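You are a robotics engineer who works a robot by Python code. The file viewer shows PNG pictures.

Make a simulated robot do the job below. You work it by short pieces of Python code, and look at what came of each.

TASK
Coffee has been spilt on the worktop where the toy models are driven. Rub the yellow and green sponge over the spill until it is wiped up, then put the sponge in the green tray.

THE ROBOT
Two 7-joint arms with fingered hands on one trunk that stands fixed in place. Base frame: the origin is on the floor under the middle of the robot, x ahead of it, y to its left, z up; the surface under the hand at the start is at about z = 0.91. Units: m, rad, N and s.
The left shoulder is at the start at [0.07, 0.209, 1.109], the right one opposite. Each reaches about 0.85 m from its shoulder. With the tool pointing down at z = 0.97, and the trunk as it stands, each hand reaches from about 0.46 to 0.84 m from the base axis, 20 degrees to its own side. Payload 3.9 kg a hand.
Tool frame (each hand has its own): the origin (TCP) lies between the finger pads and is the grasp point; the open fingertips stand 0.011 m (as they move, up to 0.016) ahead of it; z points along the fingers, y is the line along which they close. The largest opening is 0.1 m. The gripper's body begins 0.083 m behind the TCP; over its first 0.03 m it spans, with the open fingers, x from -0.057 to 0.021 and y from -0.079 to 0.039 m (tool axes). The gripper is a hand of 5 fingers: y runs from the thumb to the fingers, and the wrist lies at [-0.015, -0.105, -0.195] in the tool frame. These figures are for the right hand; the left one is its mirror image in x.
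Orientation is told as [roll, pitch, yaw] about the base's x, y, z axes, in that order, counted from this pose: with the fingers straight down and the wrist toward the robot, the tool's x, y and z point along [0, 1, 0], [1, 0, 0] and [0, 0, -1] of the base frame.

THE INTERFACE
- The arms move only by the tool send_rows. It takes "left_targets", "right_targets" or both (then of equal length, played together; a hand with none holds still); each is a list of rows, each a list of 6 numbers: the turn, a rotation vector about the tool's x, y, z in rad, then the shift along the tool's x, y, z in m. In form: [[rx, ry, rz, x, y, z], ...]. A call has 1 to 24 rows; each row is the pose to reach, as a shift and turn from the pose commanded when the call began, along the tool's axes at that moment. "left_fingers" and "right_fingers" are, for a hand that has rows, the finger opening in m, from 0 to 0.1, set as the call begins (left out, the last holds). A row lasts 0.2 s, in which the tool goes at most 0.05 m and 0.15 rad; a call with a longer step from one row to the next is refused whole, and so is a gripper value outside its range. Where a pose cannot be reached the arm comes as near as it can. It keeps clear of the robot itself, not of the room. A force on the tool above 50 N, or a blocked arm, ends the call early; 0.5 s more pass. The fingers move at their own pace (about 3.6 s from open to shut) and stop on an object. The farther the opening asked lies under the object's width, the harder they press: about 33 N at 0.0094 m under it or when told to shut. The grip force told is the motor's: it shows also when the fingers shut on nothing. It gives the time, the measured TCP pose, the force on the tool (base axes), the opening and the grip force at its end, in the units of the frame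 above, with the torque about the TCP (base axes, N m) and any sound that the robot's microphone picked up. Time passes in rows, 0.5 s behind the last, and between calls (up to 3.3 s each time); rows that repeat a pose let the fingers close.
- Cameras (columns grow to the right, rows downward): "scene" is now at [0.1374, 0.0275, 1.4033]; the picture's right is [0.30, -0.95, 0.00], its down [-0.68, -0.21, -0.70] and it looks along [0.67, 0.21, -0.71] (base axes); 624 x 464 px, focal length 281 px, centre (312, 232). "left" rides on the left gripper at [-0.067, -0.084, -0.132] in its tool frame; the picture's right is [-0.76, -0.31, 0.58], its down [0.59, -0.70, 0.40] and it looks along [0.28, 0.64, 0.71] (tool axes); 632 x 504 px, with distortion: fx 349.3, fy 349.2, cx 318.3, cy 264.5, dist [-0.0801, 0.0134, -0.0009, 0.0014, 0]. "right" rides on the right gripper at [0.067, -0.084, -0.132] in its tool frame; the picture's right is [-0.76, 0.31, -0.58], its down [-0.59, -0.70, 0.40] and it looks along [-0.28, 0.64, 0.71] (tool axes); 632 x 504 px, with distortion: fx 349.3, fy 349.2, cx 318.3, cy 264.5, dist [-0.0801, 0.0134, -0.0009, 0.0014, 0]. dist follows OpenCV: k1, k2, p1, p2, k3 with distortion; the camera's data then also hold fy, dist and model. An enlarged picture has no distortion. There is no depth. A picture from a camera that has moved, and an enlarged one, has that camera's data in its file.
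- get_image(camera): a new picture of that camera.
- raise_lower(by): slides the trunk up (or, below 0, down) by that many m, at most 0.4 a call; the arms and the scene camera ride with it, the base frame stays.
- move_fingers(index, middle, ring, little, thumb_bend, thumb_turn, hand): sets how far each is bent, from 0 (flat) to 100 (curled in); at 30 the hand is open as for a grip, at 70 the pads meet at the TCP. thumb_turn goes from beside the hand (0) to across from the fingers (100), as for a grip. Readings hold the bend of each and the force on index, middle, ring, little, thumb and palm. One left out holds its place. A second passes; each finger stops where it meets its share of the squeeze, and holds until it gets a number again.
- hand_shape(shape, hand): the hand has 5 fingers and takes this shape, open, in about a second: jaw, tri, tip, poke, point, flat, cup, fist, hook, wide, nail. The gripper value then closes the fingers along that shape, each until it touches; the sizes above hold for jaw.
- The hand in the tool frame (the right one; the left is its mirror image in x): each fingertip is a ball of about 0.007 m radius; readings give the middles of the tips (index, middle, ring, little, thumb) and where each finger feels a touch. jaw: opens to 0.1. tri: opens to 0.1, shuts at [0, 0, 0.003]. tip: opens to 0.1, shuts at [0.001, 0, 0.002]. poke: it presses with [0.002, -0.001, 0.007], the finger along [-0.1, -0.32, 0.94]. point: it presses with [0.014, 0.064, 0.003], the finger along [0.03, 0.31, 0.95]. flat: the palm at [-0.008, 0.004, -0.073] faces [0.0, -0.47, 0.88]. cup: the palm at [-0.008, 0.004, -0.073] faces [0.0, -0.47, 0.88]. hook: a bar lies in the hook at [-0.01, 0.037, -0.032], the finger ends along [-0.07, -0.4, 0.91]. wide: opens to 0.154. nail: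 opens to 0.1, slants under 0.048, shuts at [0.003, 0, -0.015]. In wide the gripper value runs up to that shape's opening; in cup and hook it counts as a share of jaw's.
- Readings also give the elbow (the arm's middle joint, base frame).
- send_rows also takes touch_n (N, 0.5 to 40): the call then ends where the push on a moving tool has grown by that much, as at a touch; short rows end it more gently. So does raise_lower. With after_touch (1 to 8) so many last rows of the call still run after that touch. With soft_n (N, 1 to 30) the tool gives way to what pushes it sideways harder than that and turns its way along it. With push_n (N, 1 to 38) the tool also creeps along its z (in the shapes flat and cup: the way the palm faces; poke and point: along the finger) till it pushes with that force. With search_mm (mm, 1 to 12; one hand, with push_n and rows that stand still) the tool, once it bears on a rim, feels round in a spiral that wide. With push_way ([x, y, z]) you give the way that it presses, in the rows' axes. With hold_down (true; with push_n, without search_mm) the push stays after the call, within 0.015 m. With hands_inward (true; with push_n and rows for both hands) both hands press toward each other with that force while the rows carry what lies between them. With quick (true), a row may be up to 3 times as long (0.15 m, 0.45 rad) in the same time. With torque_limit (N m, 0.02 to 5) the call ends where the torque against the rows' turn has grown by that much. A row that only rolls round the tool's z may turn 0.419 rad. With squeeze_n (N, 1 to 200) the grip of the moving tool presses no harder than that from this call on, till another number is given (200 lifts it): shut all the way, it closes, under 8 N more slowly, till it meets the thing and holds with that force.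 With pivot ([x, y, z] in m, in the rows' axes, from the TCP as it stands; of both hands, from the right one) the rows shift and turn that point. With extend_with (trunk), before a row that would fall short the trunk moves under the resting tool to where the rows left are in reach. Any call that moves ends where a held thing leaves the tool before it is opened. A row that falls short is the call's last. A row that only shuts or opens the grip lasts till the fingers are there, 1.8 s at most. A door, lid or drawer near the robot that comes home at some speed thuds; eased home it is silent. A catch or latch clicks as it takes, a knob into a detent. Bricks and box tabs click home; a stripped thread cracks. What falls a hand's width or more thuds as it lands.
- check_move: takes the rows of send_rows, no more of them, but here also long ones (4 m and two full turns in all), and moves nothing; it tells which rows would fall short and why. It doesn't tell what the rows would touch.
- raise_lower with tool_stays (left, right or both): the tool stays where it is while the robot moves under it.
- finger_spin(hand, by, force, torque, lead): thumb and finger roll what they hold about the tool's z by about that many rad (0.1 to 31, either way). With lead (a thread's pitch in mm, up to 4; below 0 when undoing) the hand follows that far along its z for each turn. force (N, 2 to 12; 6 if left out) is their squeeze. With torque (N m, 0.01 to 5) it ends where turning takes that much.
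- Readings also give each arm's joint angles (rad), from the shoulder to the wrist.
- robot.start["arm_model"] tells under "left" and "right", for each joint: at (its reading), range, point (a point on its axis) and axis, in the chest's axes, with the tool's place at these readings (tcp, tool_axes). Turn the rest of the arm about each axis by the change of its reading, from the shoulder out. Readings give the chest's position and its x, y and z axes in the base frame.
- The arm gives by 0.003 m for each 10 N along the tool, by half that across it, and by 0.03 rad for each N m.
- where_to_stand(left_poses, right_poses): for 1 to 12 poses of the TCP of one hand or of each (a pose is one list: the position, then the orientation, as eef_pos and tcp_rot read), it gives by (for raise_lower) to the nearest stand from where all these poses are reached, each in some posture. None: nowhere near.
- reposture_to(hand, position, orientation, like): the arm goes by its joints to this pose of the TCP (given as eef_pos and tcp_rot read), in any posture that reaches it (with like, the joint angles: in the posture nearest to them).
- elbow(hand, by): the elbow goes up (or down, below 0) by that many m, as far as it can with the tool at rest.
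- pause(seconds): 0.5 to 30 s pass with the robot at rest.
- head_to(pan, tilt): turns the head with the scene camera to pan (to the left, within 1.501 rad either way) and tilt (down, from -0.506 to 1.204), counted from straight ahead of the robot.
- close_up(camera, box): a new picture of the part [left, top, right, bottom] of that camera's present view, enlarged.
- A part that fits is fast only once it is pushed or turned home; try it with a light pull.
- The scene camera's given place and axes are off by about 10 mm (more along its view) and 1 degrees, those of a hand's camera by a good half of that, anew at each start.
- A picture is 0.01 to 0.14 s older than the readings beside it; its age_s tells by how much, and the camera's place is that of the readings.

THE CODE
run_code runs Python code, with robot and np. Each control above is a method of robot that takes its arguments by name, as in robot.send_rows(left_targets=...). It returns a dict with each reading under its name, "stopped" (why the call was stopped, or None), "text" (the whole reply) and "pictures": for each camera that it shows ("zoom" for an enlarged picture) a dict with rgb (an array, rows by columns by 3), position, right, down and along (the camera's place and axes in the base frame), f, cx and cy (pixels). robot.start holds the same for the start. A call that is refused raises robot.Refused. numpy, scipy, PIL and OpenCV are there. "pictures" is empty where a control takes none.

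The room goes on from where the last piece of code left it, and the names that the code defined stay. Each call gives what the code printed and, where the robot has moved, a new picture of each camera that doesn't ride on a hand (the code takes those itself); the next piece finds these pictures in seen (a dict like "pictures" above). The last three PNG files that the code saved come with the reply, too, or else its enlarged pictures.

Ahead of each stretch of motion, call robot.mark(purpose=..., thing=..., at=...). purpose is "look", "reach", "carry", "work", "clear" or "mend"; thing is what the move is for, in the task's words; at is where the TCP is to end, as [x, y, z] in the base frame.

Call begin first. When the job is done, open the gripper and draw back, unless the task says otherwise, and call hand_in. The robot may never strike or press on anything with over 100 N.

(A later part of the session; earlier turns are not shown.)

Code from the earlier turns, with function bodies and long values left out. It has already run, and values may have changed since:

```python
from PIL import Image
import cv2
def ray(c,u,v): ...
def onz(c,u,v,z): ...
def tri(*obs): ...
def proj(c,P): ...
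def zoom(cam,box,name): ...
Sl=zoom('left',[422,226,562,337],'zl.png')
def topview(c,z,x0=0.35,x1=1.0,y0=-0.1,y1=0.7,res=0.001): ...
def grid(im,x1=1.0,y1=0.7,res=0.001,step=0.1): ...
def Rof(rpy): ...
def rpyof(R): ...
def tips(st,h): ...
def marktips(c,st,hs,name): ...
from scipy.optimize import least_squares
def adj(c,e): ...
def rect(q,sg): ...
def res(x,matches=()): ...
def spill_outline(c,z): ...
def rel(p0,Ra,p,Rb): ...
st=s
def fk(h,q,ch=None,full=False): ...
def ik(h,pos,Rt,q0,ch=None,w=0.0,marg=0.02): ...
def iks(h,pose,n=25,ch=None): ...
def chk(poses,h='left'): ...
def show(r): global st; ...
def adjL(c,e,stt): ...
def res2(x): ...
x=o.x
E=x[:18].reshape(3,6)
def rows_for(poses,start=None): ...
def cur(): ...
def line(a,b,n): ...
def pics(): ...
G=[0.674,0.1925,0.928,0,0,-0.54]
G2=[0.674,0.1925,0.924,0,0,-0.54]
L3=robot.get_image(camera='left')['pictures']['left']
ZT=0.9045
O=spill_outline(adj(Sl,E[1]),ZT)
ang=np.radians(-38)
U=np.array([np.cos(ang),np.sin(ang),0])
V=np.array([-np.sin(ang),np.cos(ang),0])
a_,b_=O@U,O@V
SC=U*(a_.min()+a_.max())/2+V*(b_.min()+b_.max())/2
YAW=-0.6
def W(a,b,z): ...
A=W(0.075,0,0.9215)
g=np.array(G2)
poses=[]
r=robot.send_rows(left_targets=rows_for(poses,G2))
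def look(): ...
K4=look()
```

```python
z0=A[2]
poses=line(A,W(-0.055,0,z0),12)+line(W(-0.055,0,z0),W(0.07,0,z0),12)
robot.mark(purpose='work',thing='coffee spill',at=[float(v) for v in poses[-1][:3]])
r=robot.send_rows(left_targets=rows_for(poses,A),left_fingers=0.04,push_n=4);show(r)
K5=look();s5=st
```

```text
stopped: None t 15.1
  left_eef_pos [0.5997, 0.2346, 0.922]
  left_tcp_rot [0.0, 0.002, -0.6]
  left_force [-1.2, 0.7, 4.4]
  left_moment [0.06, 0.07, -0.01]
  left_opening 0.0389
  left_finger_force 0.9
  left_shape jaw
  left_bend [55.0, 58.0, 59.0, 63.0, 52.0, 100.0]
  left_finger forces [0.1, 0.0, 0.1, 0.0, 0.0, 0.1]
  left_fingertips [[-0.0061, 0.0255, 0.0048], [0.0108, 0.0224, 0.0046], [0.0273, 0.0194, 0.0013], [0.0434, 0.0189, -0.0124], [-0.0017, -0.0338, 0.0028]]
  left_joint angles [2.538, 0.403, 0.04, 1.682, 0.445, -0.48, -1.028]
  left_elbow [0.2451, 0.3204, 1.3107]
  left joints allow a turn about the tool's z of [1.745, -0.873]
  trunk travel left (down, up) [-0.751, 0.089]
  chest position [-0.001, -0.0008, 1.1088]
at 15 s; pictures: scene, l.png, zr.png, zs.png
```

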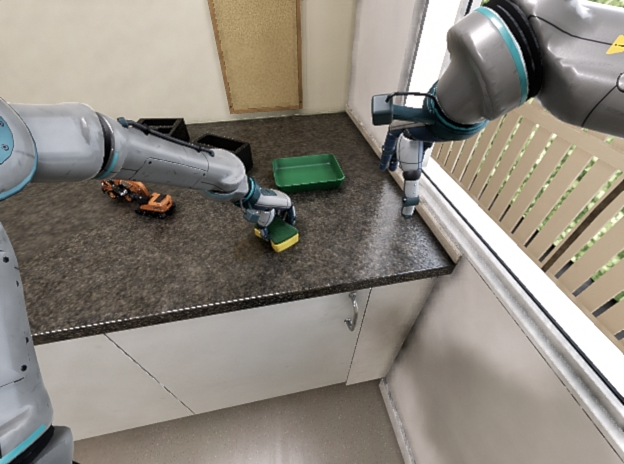

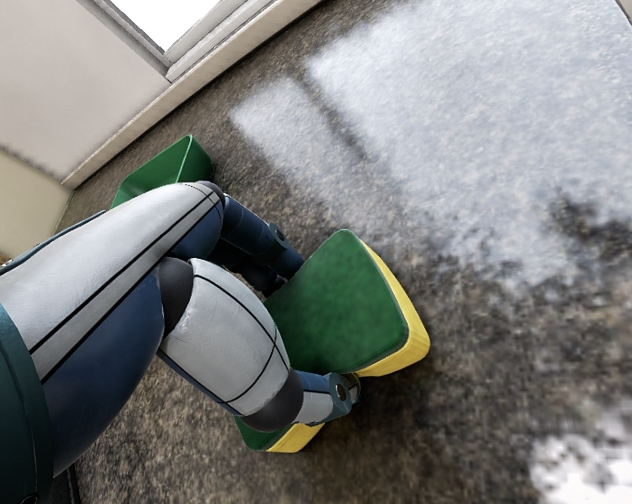

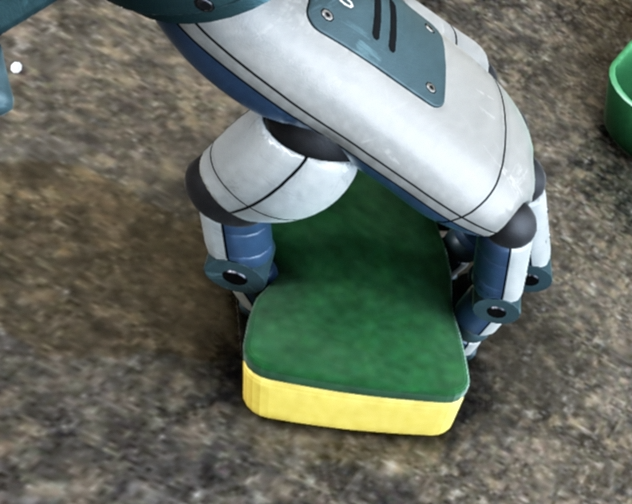

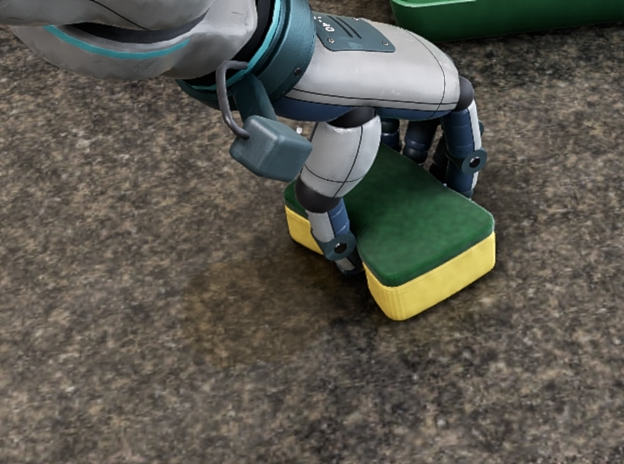

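```python
B=W(0.07,0,z0)
poses=[]
for i in range(1,25):
    th=2*np.pi*i/12
    poses.append(W(0.005+0.065*np.cos(th),0.012*np.sin(th),z0))
robot.mark(purpose='work',thing='coffee spill',at=[float(v) for v in poses[-1][:3]])
r=robot.send_rows(left_targets=rows_for(poses,B),push_n=4.5);show(r)
K6=look();s6=st
```

```text
stopped: None t 20.4
  left_eef_pos [0.5995, 0.2337, 0.9218]
  left_tcp_rot [-0.002, 0.002, -0.6]
  left_force [-3.1, 1.4, 5.1]
  left_moment [0.05, 0.1, 0.02]
  left_opening 0.0389
  left_finger_force 1.0
  left_shape jaw
  left_bend [55.0, 58.0, 59.0, 63.0, 52.0, 100.0]
  left_finger forces [0.0, 0.6, 0.0, 0.0, 0.7, 0.0]
  left_fingertips [[-0.0061, 0.0255, 0.0048], [0.0113, 0.022, 0.0035], [0.0273, 0.0194, 0.0013], [0.0434, 0.0189, -0.0124], [-0.0012, -0.0325, 0.0034]]
  left_touch [None, [0.008, 0.0238, 0.0116], None, None, [-0.0055, -0.0366, 0.0126]]
  left_joint angles [2.534, 0.433, 0.065, 1.681, 0.356, -0.471, -0.965]
  left_elbow [0.2448, 0.3271, 1.3089]
  left joints allow a turn about the tool's z of [1.745, -0.873]
  trunk travel left (down, up) [-0.751, 0.089]
  chest position [-0.0011, -0.001, 1.1088]
at 20 s; pictures: scene, l.png, zr.png, zs.png
```

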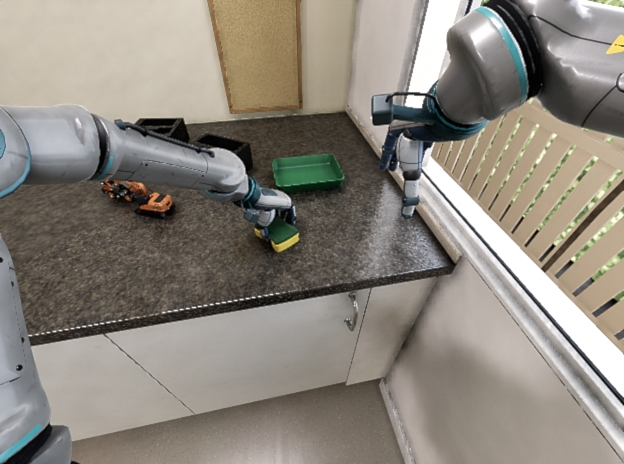

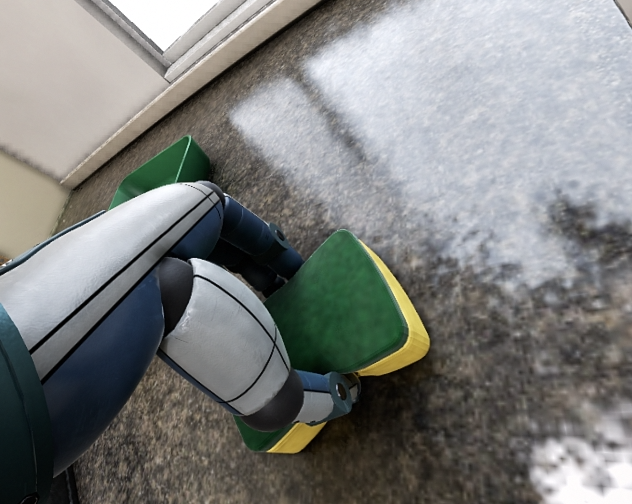

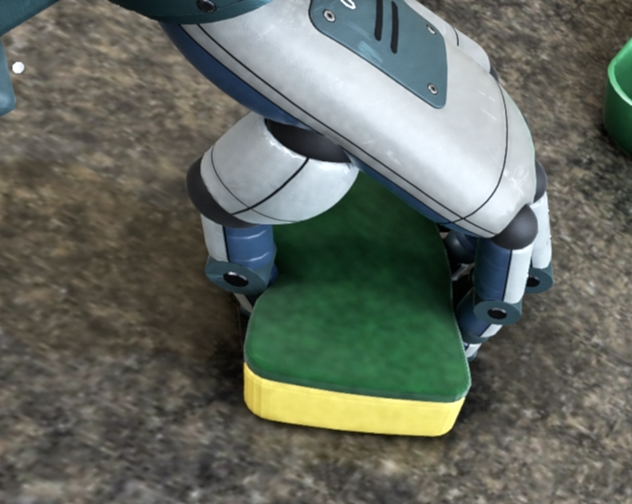

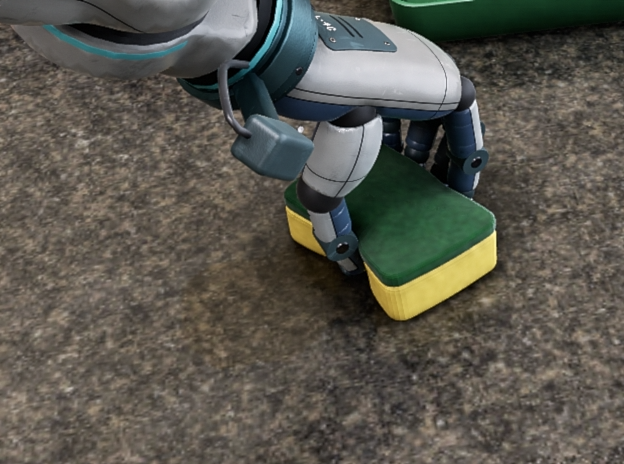

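```python
def brown(c,sg=6):
    im=cv2.GaussianBlur(c['rgb'].astype(np.float32),(0,0),sg)
    return np.log((im[...,0]+1)/(im[...,2]+1))
def heat(b,lo,hi): return cv2.applyColorMap(np.clip((b-lo)/(hi-lo)*255,0,255).astype(np.uint8),cv2.COLORMAP_JET)[...,::-1]
ims=[]
for K in(K4,K5,K6):
    b=brown(K[2]);ref=np.median(b[380:460,50:300]);print(ref,b[285:345,205:290].mean()-ref);ims.append(heat(b-ref,-0.1,0.5)[150:,80:560])
Image.fromarray(np.vstack(ims)).save('h.png')
ims=[]
for K in(K4,K5,K6):
    b=brown(K[1]);ref=np.median(b[440:500,20:200]);print(ref,b[200:320,10:160].mean()-ref);ims.append(heat(b-ref,-0.1,0.6)[130:])
Image.fromarray(np.vstack(ims)).save('h2.png')
```

```text
0.1821675 1.2686477
0.18291587 0.18102321
0.18291157 0.1419875
0.09075706 1.5518703
0.08351001 0.23346362
0.08339212 0.19400406
at 20 s; pictures: h.png, h2.png
```

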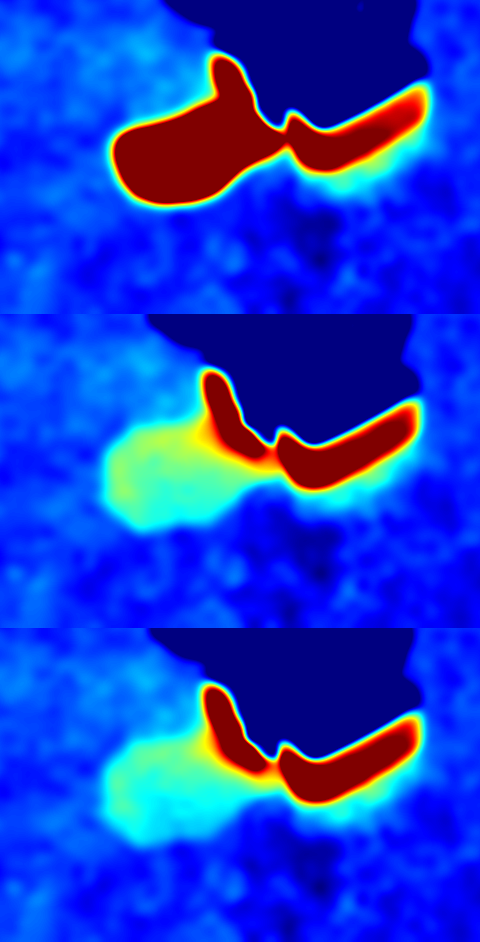

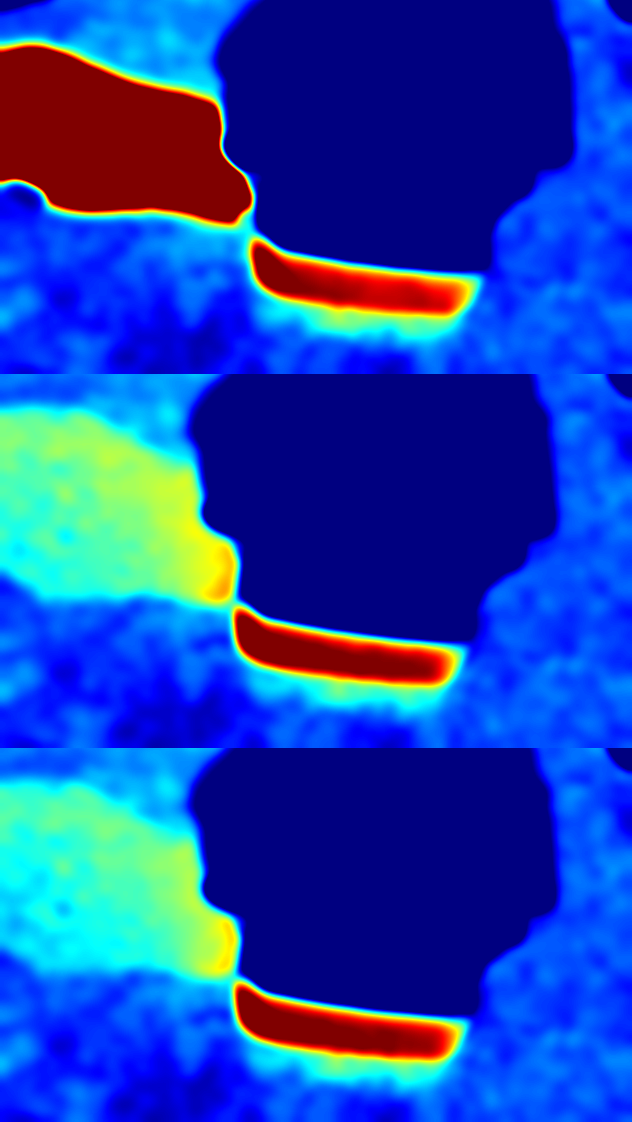

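```python
def rub(push=4.0,bs=(0.008,-0.008,0.008,-0.008),end=0.07):
    poses=[]
    for b in bs:
        for a,k in((0.024,0.5),(-0.022,1),(-0.052,1),(-0.022,1),(0.024,0.5),(0.052,0)):
            poses.append(W(a,b*k,z0))
    poses[-1]=W(end,0,z0)
    robot.mark(purpose='work',thing='coffee spill',at=[float(v) for v in poses[-1][:3]])
    r=robot.send_rows(left_targets=rows_for(poses,B),push_n=push);show(r)
def meas(K):
    b=brown(K[2]);ref=np.median(b[380:460,50:300]);b2=brown(K[1]);ref2=np.median(b2[440:500,20:200])
    print('film',b[285:345,205:290].mean()-ref,b2[200:320,10:160].mean()-ref2)
    Image.fromarray(heat(b-ref,-0.1,0.3)).save('h.png')
rub();K7=look();meas(K7)
```

```text
stopped: None t 25.7
  left_eef_pos [0.5997, 0.2341, 0.9217]
  left_tcp_rot [-0.003, 0.007, -0.6]
  left_force [-1.2, 0.8, 4.1]
  left_moment [0.07, 0.09, -0.02]
  left_opening 0.0387
  left_finger_force 0.6
  left_shape jaw
  left_bend [55.0, 58.0, 60.0, 63.0, 52.0, 100.0]
  left_finger forces [0.1, 0.7, 0.0, 0.0, 0.5, 0.0]
  left_fingertips [[-0.0061, 0.0255, 0.0048], [0.0113, 0.022, 0.0035], [0.0273, 0.0194, 0.0013], [0.0434, 0.0189, -0.0124], [-0.0012, -0.0325, 0.0034]]
  left_touch [None, [0.007, 0.0232, 0.0119], None, None, [-0.005, -0.0379, 0.0116]]
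  left_joint angles [2.531, 0.469, 0.096, 1.679, 0.241, -0.468, -0.88]
  left_elbow [0.2396, 0.3359, 1.3033]
  left joints allow a turn about the tool's z of [1.745, -0.873]
  trunk travel left (down, up) [-0.751, 0.089]
  chest position [-0.0008, -0.0013, 1.1088]
film 0.10043673 0.15545303
at 26 s; pictures: scene, zr.png, zs.png, h.png
```

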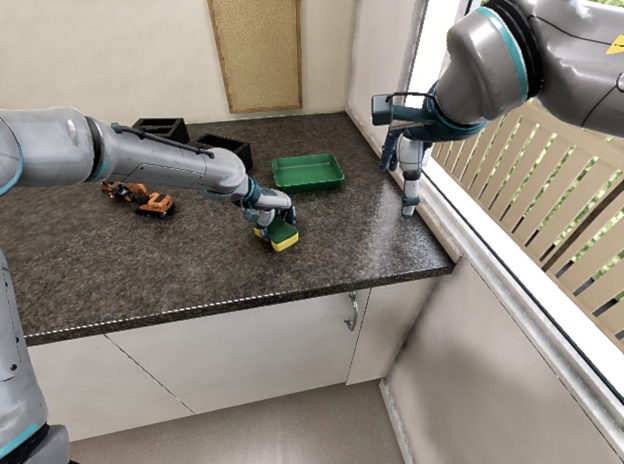

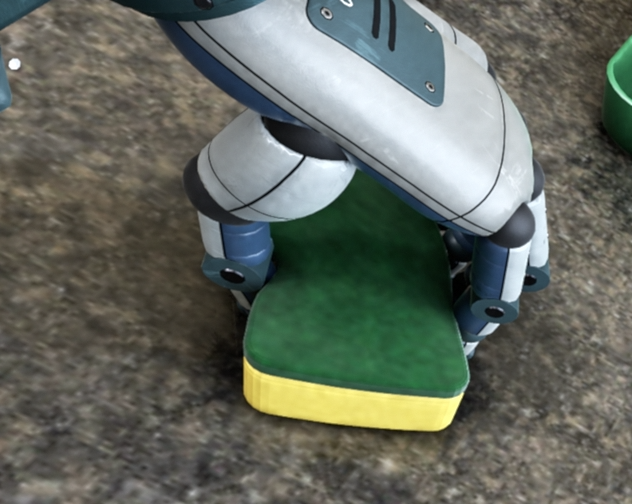

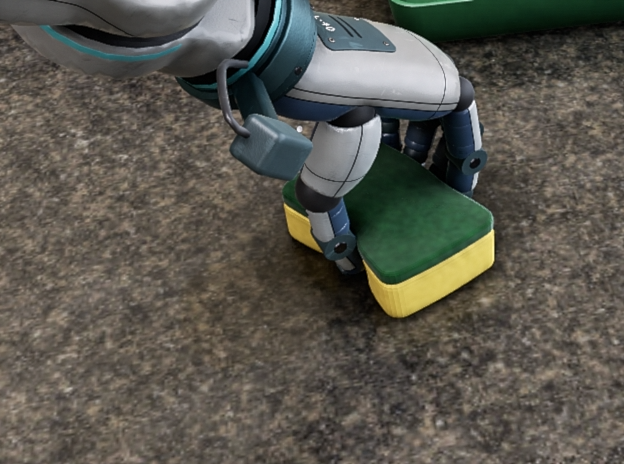

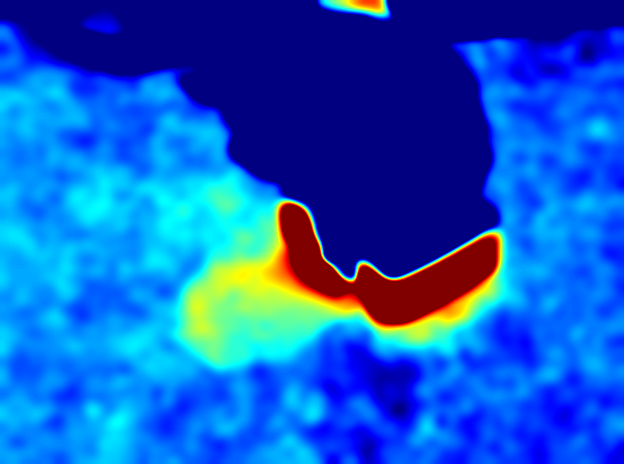

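```python
def rub(push=4.0,bs=(0.010,-0.006,0.010,-0.006),end=0.07):
    poses=[]
    for b in bs:
        for a,k in((0.022,0.5),(-0.025,1),(-0.06,1),(-0.025,1),(0.022,0.5),(0.052,0)):
            poses.append(W(a,b*k,z0))
    poses[-1]=W(end,0,z0)
    robot.mark(purpose='work',thing='coffee spill',at=[float(v) for v in poses[-1][:3]])
    r=robot.send_rows(left_targets=rows_for(poses,B),push_n=push);show(r)
rub();K8=look();meas(K8)
if st['stopped'] is None:
    rub();K9=look();meas(K9)
```

```text
stopped: None t 31.0
  left_eef_pos [0.6, 0.232, 0.9215]
  left_tcp_rot [-0.003, 0.007, -0.6]
  left_force [-0.9, -0.2, 3.6]
  left_moment [0.07, 0.04, 0.0]
  left_opening 0.0387
  left_finger_force 0.9
  left_shape jaw
  left_bend [55.0, 58.0, 59.0, 62.0, 52.0, 100.0]
  left_finger forces [0.0, 0.9, 0.0, 0.0, 0.2, 0.0]
  left_fingertips [[-0.0061, 0.0255, 0.0048], [0.0113, 0.022, 0.0035], [0.0273, 0.0194, 0.0013], [0.0423, 0.0201, -0.0118], [-0.0012, -0.0325, 0.0034]]
  left_touch [None, [0.0063, 0.0232, 0.0125], None, None, None]
  left_joint angles [2.525, 0.504, 0.124, 1.677, 0.138, -0.466, -0.805]
  left_elbow [0.2413, 0.3451, 1.2999]
  left joints allow a turn about the tool's z of [1.745, -0.873]
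  trunk travel left (down, up) [-0.751, 0.089]
  chest position [-0.0007, -0.0014, 1.1088]
film 0.06623544 0.12427197
stopped: None t 36.3
  left_eef_pos [0.6001, 0.2319, 0.9223]
  left_tcp_rot [-0.003, 0.007, -0.6]
  left_force [0.0, 0.0, 4.2]
  left_moment [0.06, 0.05, 0.0]
  left_opening 0.0387
  left_finger_force 0.8
  left_shape jaw
  left_bend [55.0, 58.0, 59.0, 62.0, 52.0, 100.0]
  left_finger forces [0.0, 0.8, 0.0, 0.0, 0.9, 0.0]
  left_fingertips [[-0.0061, 0.0255, 0.0048], [0.0113, 0.022, 0.0035], [0.0273, 0.0194, 0.0013], [0.0423, 0.0201, -0.0118], [-0.0012, -0.0325, 0.0034]]
  left_touch [None, [0.0071, 0.0232, 0.0115], None, None, [-0.0036, -0.0359, 0.0117]]
  left_joint angles [2.52, 0.531, 0.148, 1.679, 0.056, -0.464, -0.74]
  left_elbow [0.2392, 0.3514, 1.2954]
  left joints allow a turn about the tool's z of [1.745, -0.873]
  trunk travel left (down, up) [-0.751, 0.089]
  chest position [-0.0007, -0.0013, 1.1088]
film 0.04569775 0.103238836
at 36 s; pictures: scene, zr.png, zs.png, h.png
```

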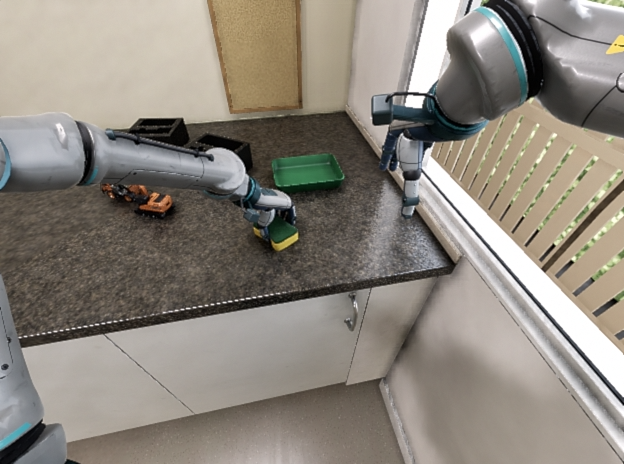

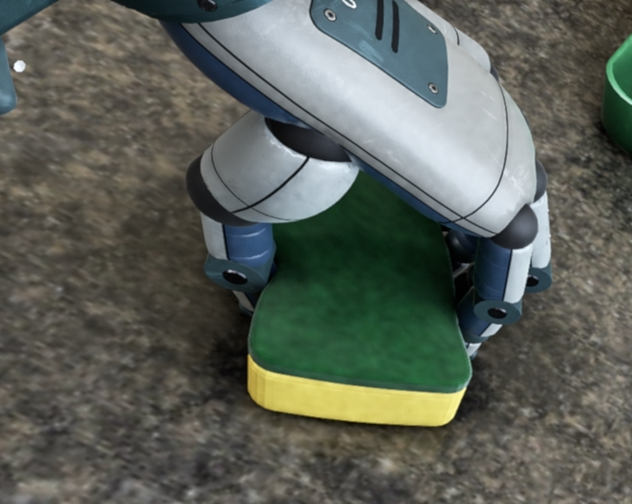

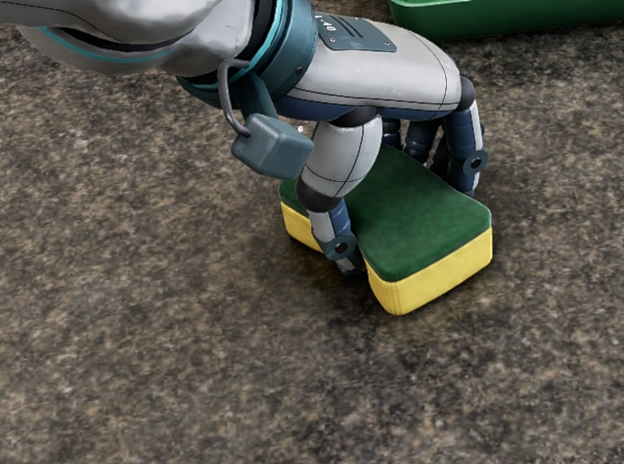

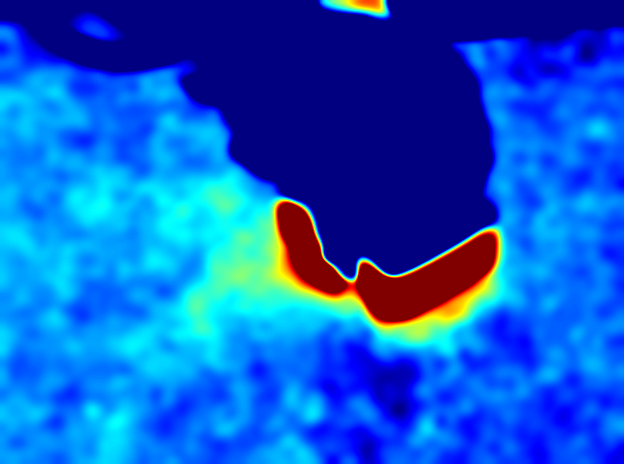

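```python
def diffs(Ks,k=2,lo=-0.02,hi=0.06):
    ims=[]
    for a,b in zip(Ks[:-1],Ks[1:]):
        d=brown(a[k],4)-brown(b[k],4);im=np.ascontiguousarray(heat(d,lo,hi));c=adj(a[k],E[0])
        for aa in(-0.06,-0.03,0,0.03,0.06):
            for bb in(-0.04,0,0.04):
                u,v=proj(c,SC+aa*U+bb*V+[0,0,0.907]);cv2.circle(im,(int(u),int(v)),2,(255,255,255),-1)
        ims.append(im[190:420,130:450])
    while len(ims)%2: ims.append(ims[0]*0)
    Image.fromarray(np.vstack([np.hstack(ims[i:i+2]) for i in range(0,len(ims),2)])).resize((1280,460*len(ims)//2)).save('d.png')
diffs([K5,K6,K7,K8,K9])
Image.fromarray(K9[0]['rgb']).save('l.png')
```

```text
at 36 s; pictures: d.png, l.png
```

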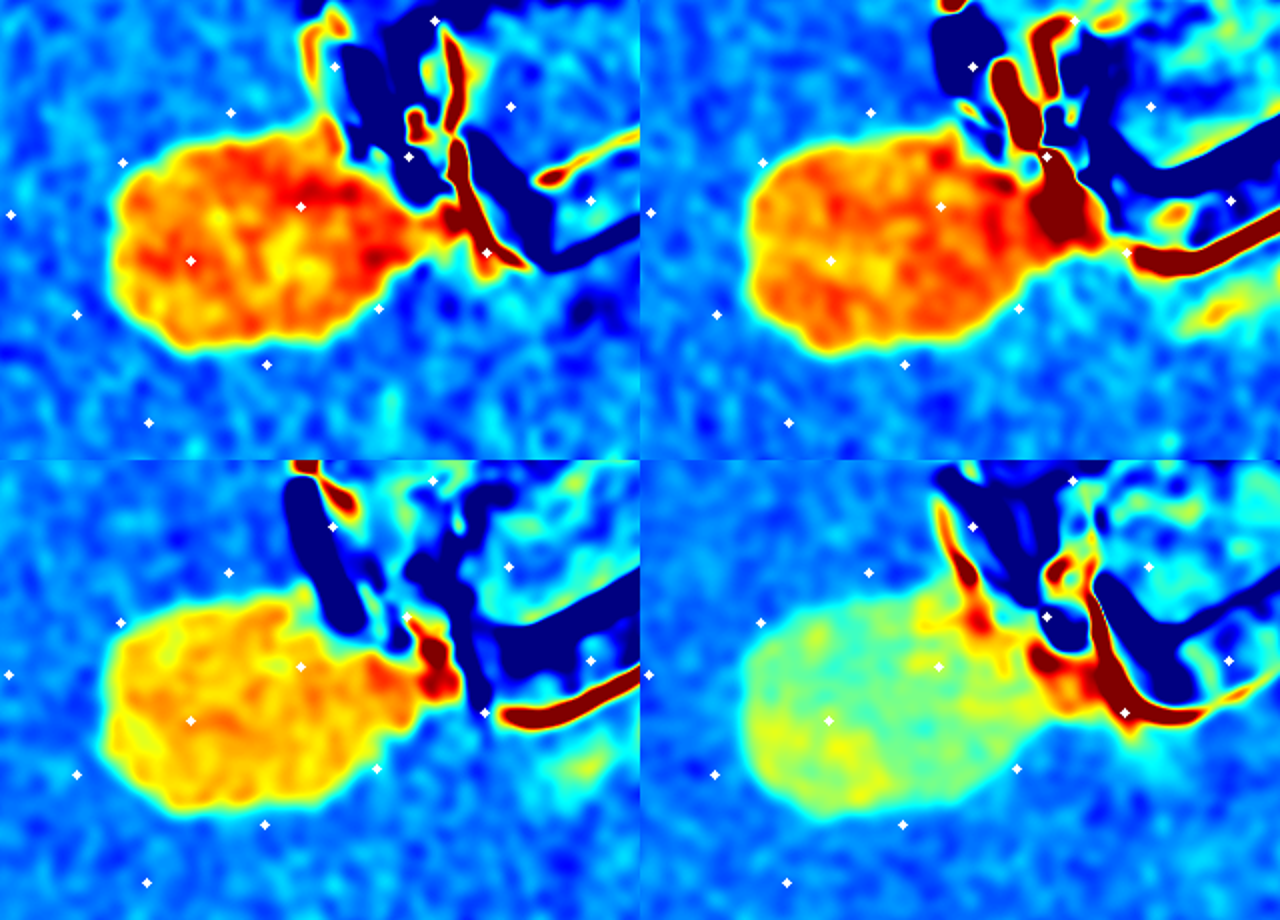

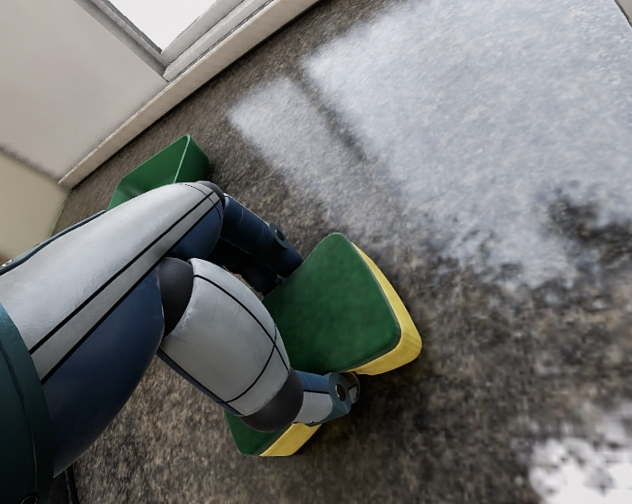

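```python
rub(push=3.8,bs=(-0.010,0.004,-0.010,0.0));K10=look();meas(K10)
diffs([K8,K9,K10])
Image.fromarray(K10[0]['rgb']).save('l.png');Image.fromarray(K10[2]['rgb']).save('zs.png')
```

```text
stopped: None t 41.6
  left_eef_pos [0.5994, 0.2319, 0.9217]
  left_tcp_rot [-0.003, 0.007, -0.6]
  left_force [-0.1, 1.0, 4.7]
  left_moment [0.06, 0.04, 0.01]
  left_opening 0.0387
  left_finger_force 0.3
  left_shape jaw
  left_bend [55.0, 58.0, 59.0, 62.0, 52.0, 100.0]
  left_finger forces [0.0, 1.0, 0.0, 0.1, 1.3, 0.0]
  left_fingertips [[-0.0061, 0.0255, 0.0048], [0.0113, 0.022, 0.0035], [0.0273, 0.0194, 0.0013], [0.0423, 0.0201, -0.0118], [-0.0012, -0.0325, 0.0034]]
  left_touch [None, [0.0071, 0.0229, 0.0127], None, None, [-0.0047, -0.0367, 0.0118]]
  left_joint angles [2.515, 0.553, 0.171, 1.677, -0.014, -0.468, -0.684]
  left_elbow [0.2389, 0.3556, 1.2915]
  left joints allow a turn about the tool's z of [1.745, -0.873]
  trunk travel left (down, up) [-0.751, 0.089]
  chest position [-0.0007, -0.0013, 1.1088]
film 0.044996604 0.10163311
at 42 s; pictures: scene, d.png, l.png, zs.png
```

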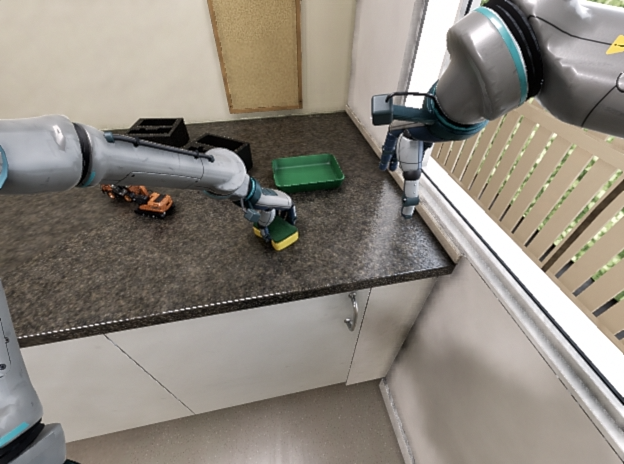

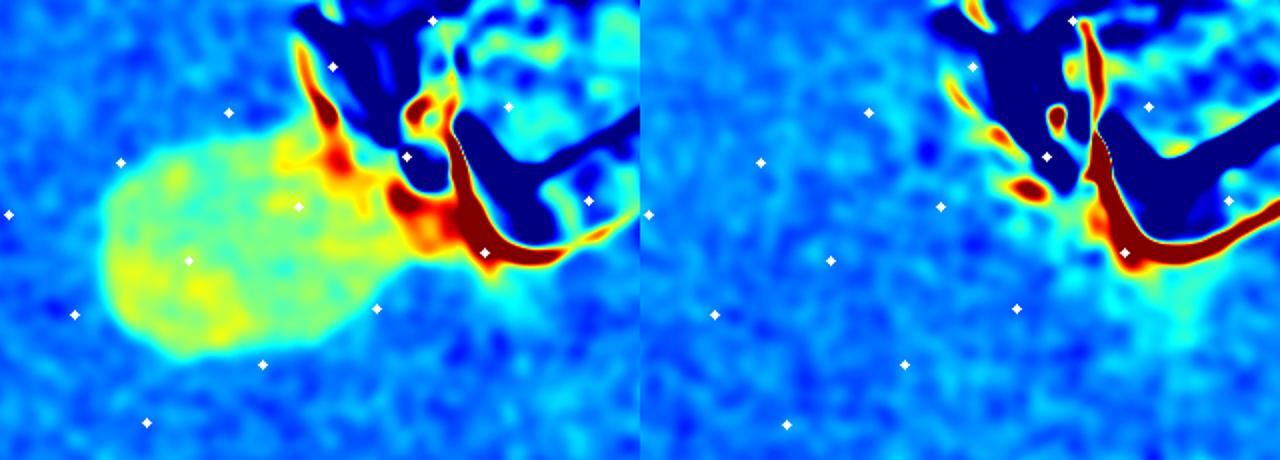

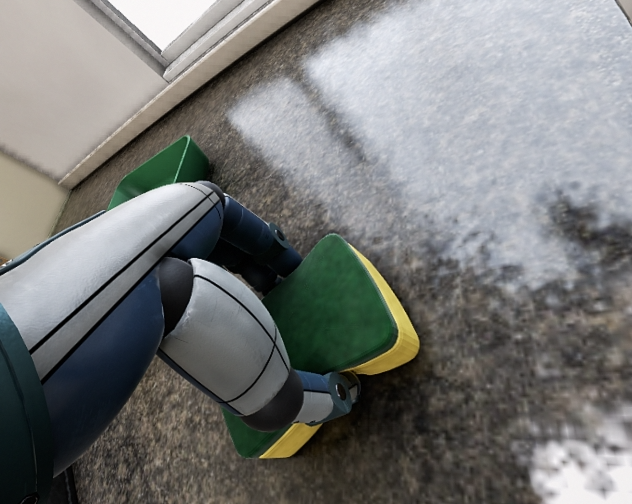

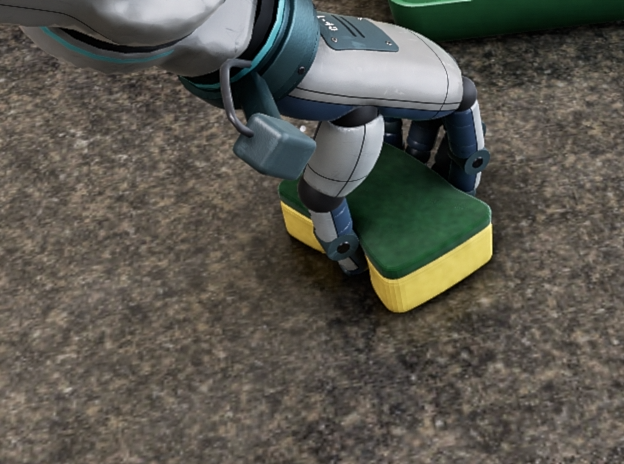

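```python
o=least_squares(lambda x:np.r_[res2(x),(x[30]-0.9095)/0.0007],x,loss='linear');x2=o.x;E2=x2[:18].reshape(3,6)
print(x2[18:24],x2[24:30],x2[30])
c=adj(K10[2],E2[0]);Rc=Rof(st['left_tcp_rot']);pc=np.array(st['left_eef_pos'])
for uv in((385,279),(500,211),(273,188)): print(Rc.T@(onz(c,*uv,0.940)-pc))
c=adjL(K10[0],E2[1],st)
for uv in((400,336),(329,229),(238,452)): print(Rc.T@(onz(c,*uv,0.940)-pc))
TC=np.array([x2[24],x2[25],0]);TA=np.array([np.cos(x2[27]),np.sin(x2[27]),0]);TB=np.array([np.sin(x2[27]),-np.cos(x2[27]),0])
from scipy.interpolate import PchipInterpolator
Pt=TC+0.014*TA+0.0*TB;print(Pt)
c0=cur();H=np.array([Pt[0]-0.003,Pt[1],0.99,0,-0.32,0.33])
key=np.array([c0,c0+[0.002,0,0.03,0,0,0.0],[0.66,0.238,0.99,0,-0.04,-0.38],[0.76,0.248,1.01,0,-0.17,0.02],H])
f=PchipInterpolator([0,0.15,0.4,0.7,1],key);t=np.arange(1,17)/16;t=0.5*t+0.5*t*t*(3-2*t)
path=list(f(t));chk(path+[np.r_[Pt[:2],0.938,0,-0.32,0.33]])
q=np.array(st['left_joint angles'])
for P in path:
    q,e=ik('left',P[:3],Rof(P[3:]),q,w=0.003);print(P,q,round(e,4))
```

```text
[0.6748 0.1967 0.9388 1.0314 0.0945 0.0635] [0.855  0.2443 0.9415 2.0611 0.1989 0.146 ] 0.909134474759792
[-0.0394 -0.0404 -0.0179]
[-0.0371  0.0294 -0.0184]
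[ 0.0481 -0.0493 -0.0181]
[-0.0399 -0.0358 -0.0179]
[-0.0342  0.0328 -0.0184]
[ 0.0505 -0.0418 -0.0182]
[0.8484 0.2566 0.    ]
[ 0.8484  0.2566  0.938   0.     -0.32    0.33  ] every row is in reach
[ 0.5995  0.2319  0.9296 -0.003   0.007  -0.6   ] [ 2.5332  0.5502  0.1677  1.6761 -0.0087 -0.4885 -0.6734] 0.0
[ 0.6001  0.2319  0.9393 -0.003   0.007  -0.6   ] [ 2.5522  0.5441  0.1649  1.6714 -0.0008 -0.5121 -0.6587] 0.0
[ 0.6012  0.2319  0.9499 -0.003   0.007  -0.6   ] [ 2.5704  0.5372  0.1635  1.663   0.0083 -0.5395 -0.6423] 0.0
[ 0.6066  0.2324  0.9611 -0.0027  0.0038 -0.5838] [ 2.5801  0.5214  0.1627  1.6415  0.0218 -0.5606 -0.6159] 0.0
[ 0.6221  0.234   0.9729 -0.0016 -0.0078 -0.5259] [ 2.5705  0.4827  0.1591  1.5921  0.0442 -0.5616 -0.5639] 0.0
[ 0.644   0.2363  0.9839 -0.0004 -0.0257 -0.4417] [ 2.5452  0.4276  0.1495  1.5235  0.0712 -0.5486 -0.4939] 0.0
[ 0.6663  0.2386  0.9921  0.     -0.0462 -0.3556] [ 2.5126  0.3701  0.134   1.4525  0.0968 -0.5303 -0.4217] 0.0
[ 0.6913  0.2412  0.9994  0.     -0.0749 -0.2553] [ 2.4721  0.3013  0.1065  1.3737  0.1241 -0.5014 -0.3353] 0.0
[ 0.7187  0.2439  1.0055  0.     -0.1106 -0.1438] [ 2.4206  0.2186  0.0616  1.2828  0.1539 -0.4693 -0.2291] 0.0
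[ 0.7453  0.2465  1.0093  0.     -0.1482 -0.037 ] [ 2.3582  0.1328  0.0009  1.1836  0.1829 -0.446  -0.1108] 0.0
[ 0.7685  0.2489  1.0098  0.     -0.183   0.0521] [ 2.2888  0.0582 -0.0674  1.0838  0.2063 -0.4356  0.0057] 0.0
[ 0.7891  0.2509  1.0079  0.     -0.2161  0.1291] [ 2.2122 -0.0059 -0.144   0.9806  0.224  -0.4366  0.1257] 0.0
[ 0.8073  0.2528  1.0043  0.     -0.2475  0.196 ] [ 2.1288 -0.057  -0.2269  0.8718  0.2347 -0.45    0.251 ] 0.0
[ 0.8229  0.2543  0.9996  0.     -0.276   0.252 ] [ 2.042  -0.0909 -0.3092  0.7572  0.2371 -0.476   0.3767] 0.0
[ 0.8357  0.2556  0.9946  0.     -0.3005  0.2967] [ 1.9557 -0.1058 -0.3826  0.6372  0.232  -0.514   0.4958] 0.0
[ 0.8454  0.2566  0.99    0.     -0.32    0.33  ] [ 1.874  -0.1025 -0.4393  0.5126  0.2224 -0.5624  0.5996] 0.0001
at 42 s; pictures: scene
```

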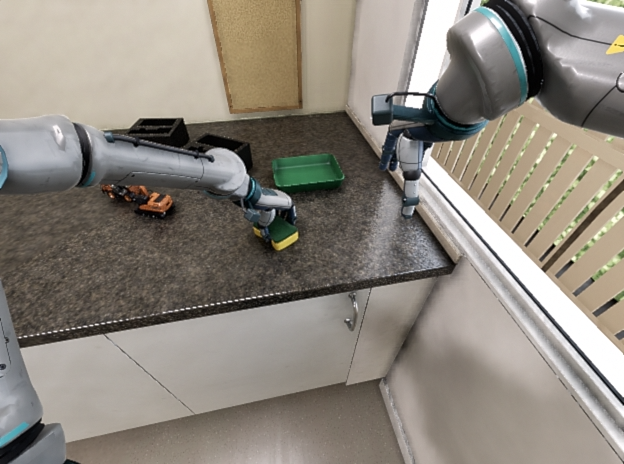

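```python
H[5]=0.36;key[-1]=H
path=list(PchipInterpolator([0,0.15,0.4,0.7,1],key)(t))
robot.mark(purpose='carry',thing='yellow and green sponge',at=[float(Pt[0]),float(Pt[1]),0.938])
r=robot.send_rows(left_targets=rows_for(path));show(r)
L5=robot.get_image(camera='left')['pictures']['left'];Image.fromarray(L5['rgb']).save('l.png')
Tr5=zoom('right',[150,20,360,187],'zr.png')
Ss5=zoom('scene',[195,185,325,282],'zs.png')
```

```text
stopped: None t 45.5
  left_eef_pos [0.8451, 0.257, 0.9914]
  left_tcp_rot [-0.005, -0.33, 0.359]
  left_force [-0.1, 0.8, -0.6]
  left_moment [-0.04, -0.02, 0.03]
  left_opening 0.0384
  left_finger_force 0.8
  left_shape jaw
  left_bend [55.0, 57.0, 59.0, 62.0, 52.0, 100.0]
  left_finger forces [0.0, 0.0, 0.0, 0.0, 0.0, 0.0]
  left_fingertips [[-0.0061, 0.0255, 0.0048], [0.0114, 0.0226, 0.0041], [0.0273, 0.0194, 0.0013], [0.0423, 0.0201, -0.0118], [-0.0012, -0.0325, 0.0034]]
  left_joint angles [1.873, -0.131, -0.497, 0.531, 0.25, -0.559, 0.646]
  left_elbow [0.3512, 0.1844, 1.1698]
  left joints allow a turn about the tool's z of [0.524, -0.175]
  trunk travel left (down, up) [-0.751, 0.089]
  chest position [-0.0004, -0.001, 1.1088]
at 45 s; pictures: scene, l.png, zr.png, zs.png
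```

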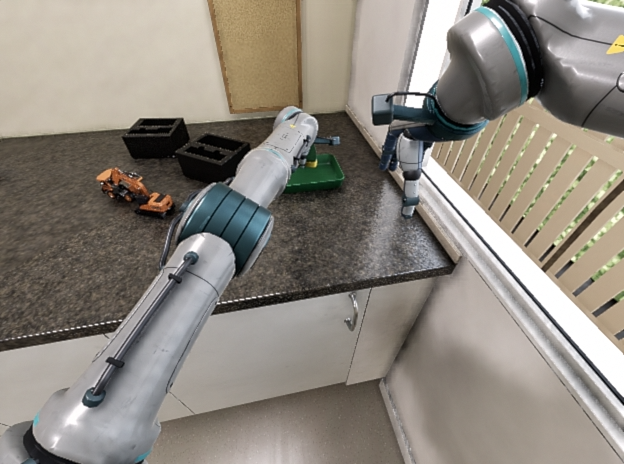

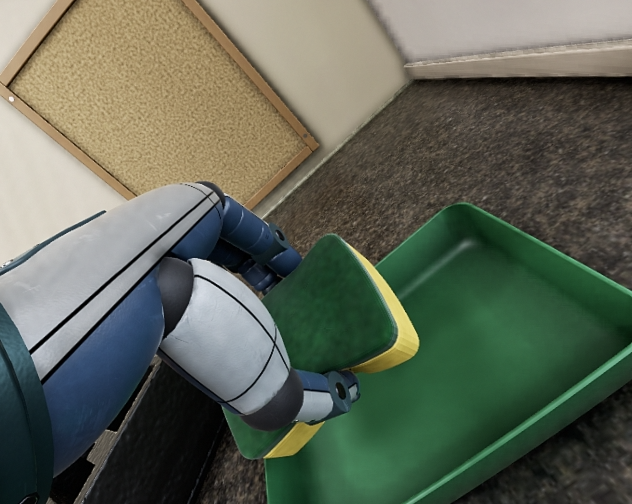

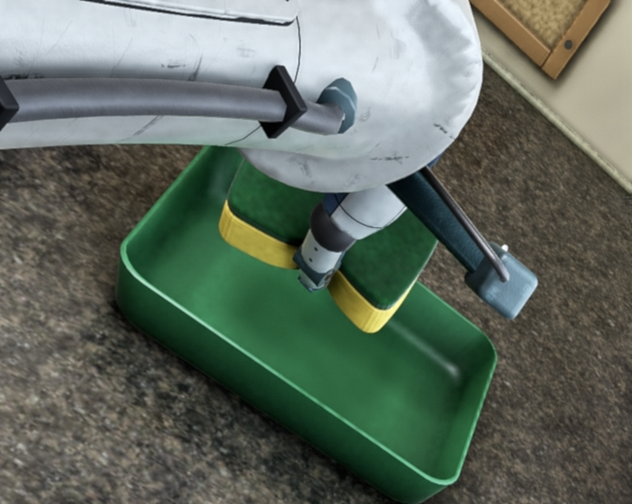

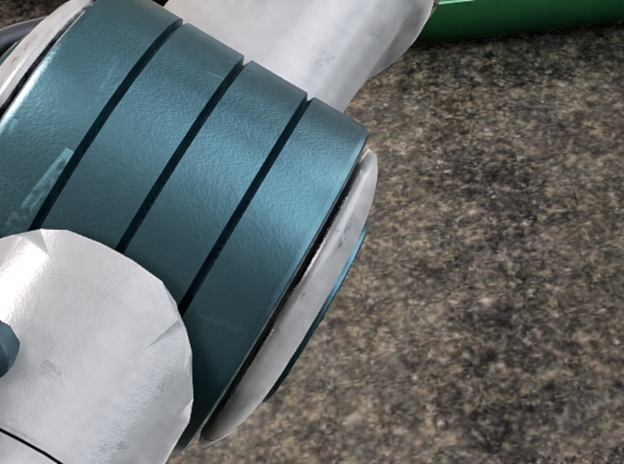

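```python
Sr5=zoom('right',[0,90,190,241],'zr.png')
b=brown(Sr5);Image.fromarray(heat(b-np.median(b[440:500,20:200]),-0.1,0.3)).save('h.png')
c=adjL(L5,E2[1],st)
for uv in((408,503),(631,346),(631,291),(480,208),(378,265),(266,490)):
    P=onz(c,*uv,x2[26])-TC;print(uv,round(P@TA,4),round(P@TB,4))
```

```text
(408, 503) 0.0238 -0.0724
(631, 346) -0.0837 -0.0726
(631, 291) -0.1026 -0.0557
(480, 208) -0.1034 0.051
(378, 265) -0.027 0.0772
(266, 490) 0.1024 -0.0253
at 45 s; pictures: zr.png, h.png
```

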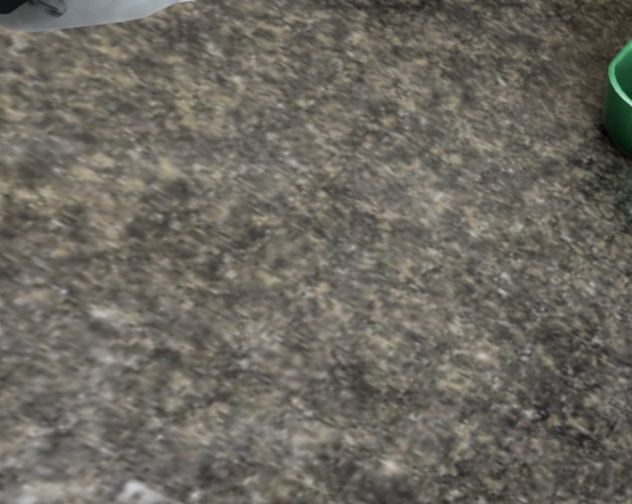

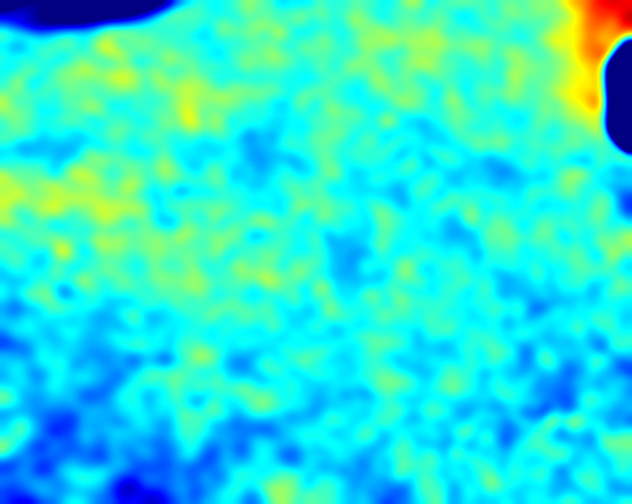

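```python
D=np.array([0.850,0.2565,0.939,0,-0.32,0.36])
chk([D])
robot.mark(purpose='carry',thing='yellow and green sponge',at=[float(v) for v in D[:3]])
r=robot.send_rows(left_targets=rows_for(line(H,D,7),H));show(r)
L6=robot.get_image(camera='left')['pictures']['left'];Image.fromarray(L6['rgb']).save('l.png')
Tr6=zoom('right',[160,40,350,191],'zr.png')
```

```text
[ 0.85    0.2565  0.939   0.     -0.32    0.36  ] every row is in reach
stopped: None t 47.1
  left_eef_pos [0.852, 0.2572, 0.9392]
  left_tcp_rot [-0.005, -0.328, 0.359]
  left_force [0.2, -0.2, -0.5]
  left_moment [0.01, -0.02, 0.0]
  left_opening 0.0384
  left_finger_force 0.4
  left_shape jaw
  left_bend [55.0, 57.0, 59.0, 62.0, 52.0, 100.0]
  left_finger forces [0.0, 0.1, 0.0, 0.0, 0.1, 0.0]
  left_fingertips [[-0.0061, 0.0255, 0.0048], [0.0114, 0.0226, 0.0041], [0.0273, 0.0194, 0.0013], [0.0423, 0.0201, -0.0118], [-0.0012, -0.0325, 0.0034]]
  left_joint angles [1.723, -0.101, -0.538, 0.398, 0.227, -0.543, 0.709]
  left_elbow [0.3592, 0.1954, 1.1296]
  left joints allow a turn about the tool's z of [0.524, 0.0]
  trunk travel left (down, up) [-0.751, 0.089]
  chest position [-0.0002, 0.0002, 1.1093]
at 47 s; pictures: scene, l.png, zr.png
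```

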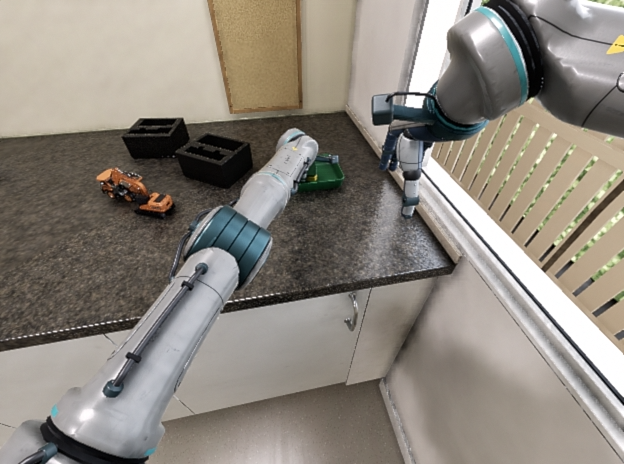

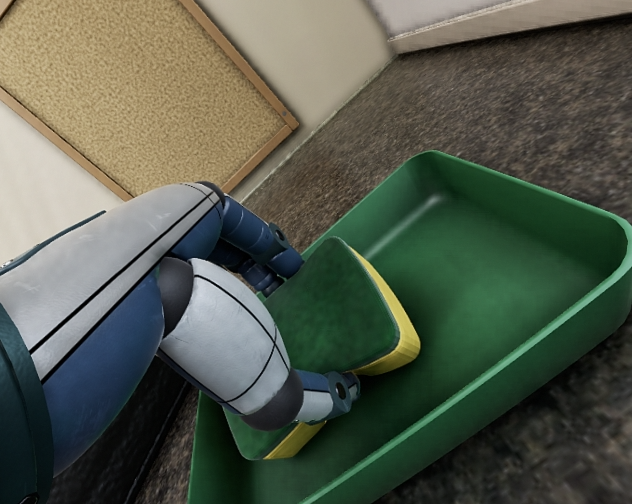

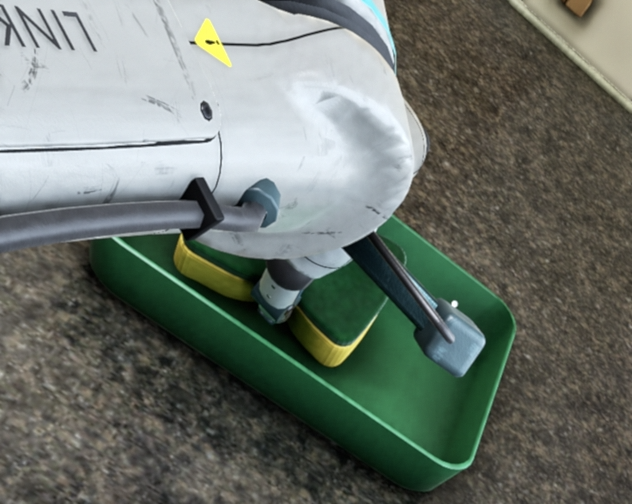

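```python
D2=D+[-0.004,-0.001,0.003,0,0,0]
robot.mark(purpose='clear',thing='yellow and green sponge',at=[float(v) for v in D2[:3]])
r=robot.send_rows(left_targets=rows_for(line(D,D2,6),D),left_fingers=0.08);show(r)
L7=robot.get_image(camera='left')['pictures']['left'];Image.fromarray(L7['rgb']).save('l.png')
Tr7=zoom('right',[160,40,350,191],'zr.png')
```

```text
stopped: None t 49.4
  left_eef_pos [0.8467, 0.2568, 0.943]
  left_tcp_rot [-0.005, -0.328, 0.359]
  left_force [-0.5, 1.2, 0.3]
  left_moment [-0.01, 0.0, 0.0]
  left_opening 0.0815
  left_finger_force 0.0
  left_shape jaw
  left_bend [38.0, 38.0, 38.0, 38.0, 37.0, 99.0]
  left_finger forces [0.1, 0.1, 0.1, 0.0, 0.0, 0.0]
  left_fingertips [[-0.0061, 0.0481, 0.0029], [0.0106, 0.0477, 0.0037], [0.0269, 0.0476, 0.0004], [0.0431, 0.047, -0.0167], [0.0001, -0.0493, 0.0028]]
  left_joint angles [1.782, -0.133, -0.529, 0.511, 0.223, -0.487, 0.681]
  left_elbow [0.3591, 0.1827, 1.1433]
  left joints allow a turn about the tool's z of [0.524, -0.175]
  trunk travel left (down, up) [-0.751, 0.089]
  chest position [-0.0003, 0.0001, 1.1093]
at 49 s; pictures: scene, l.png, zr.png
```

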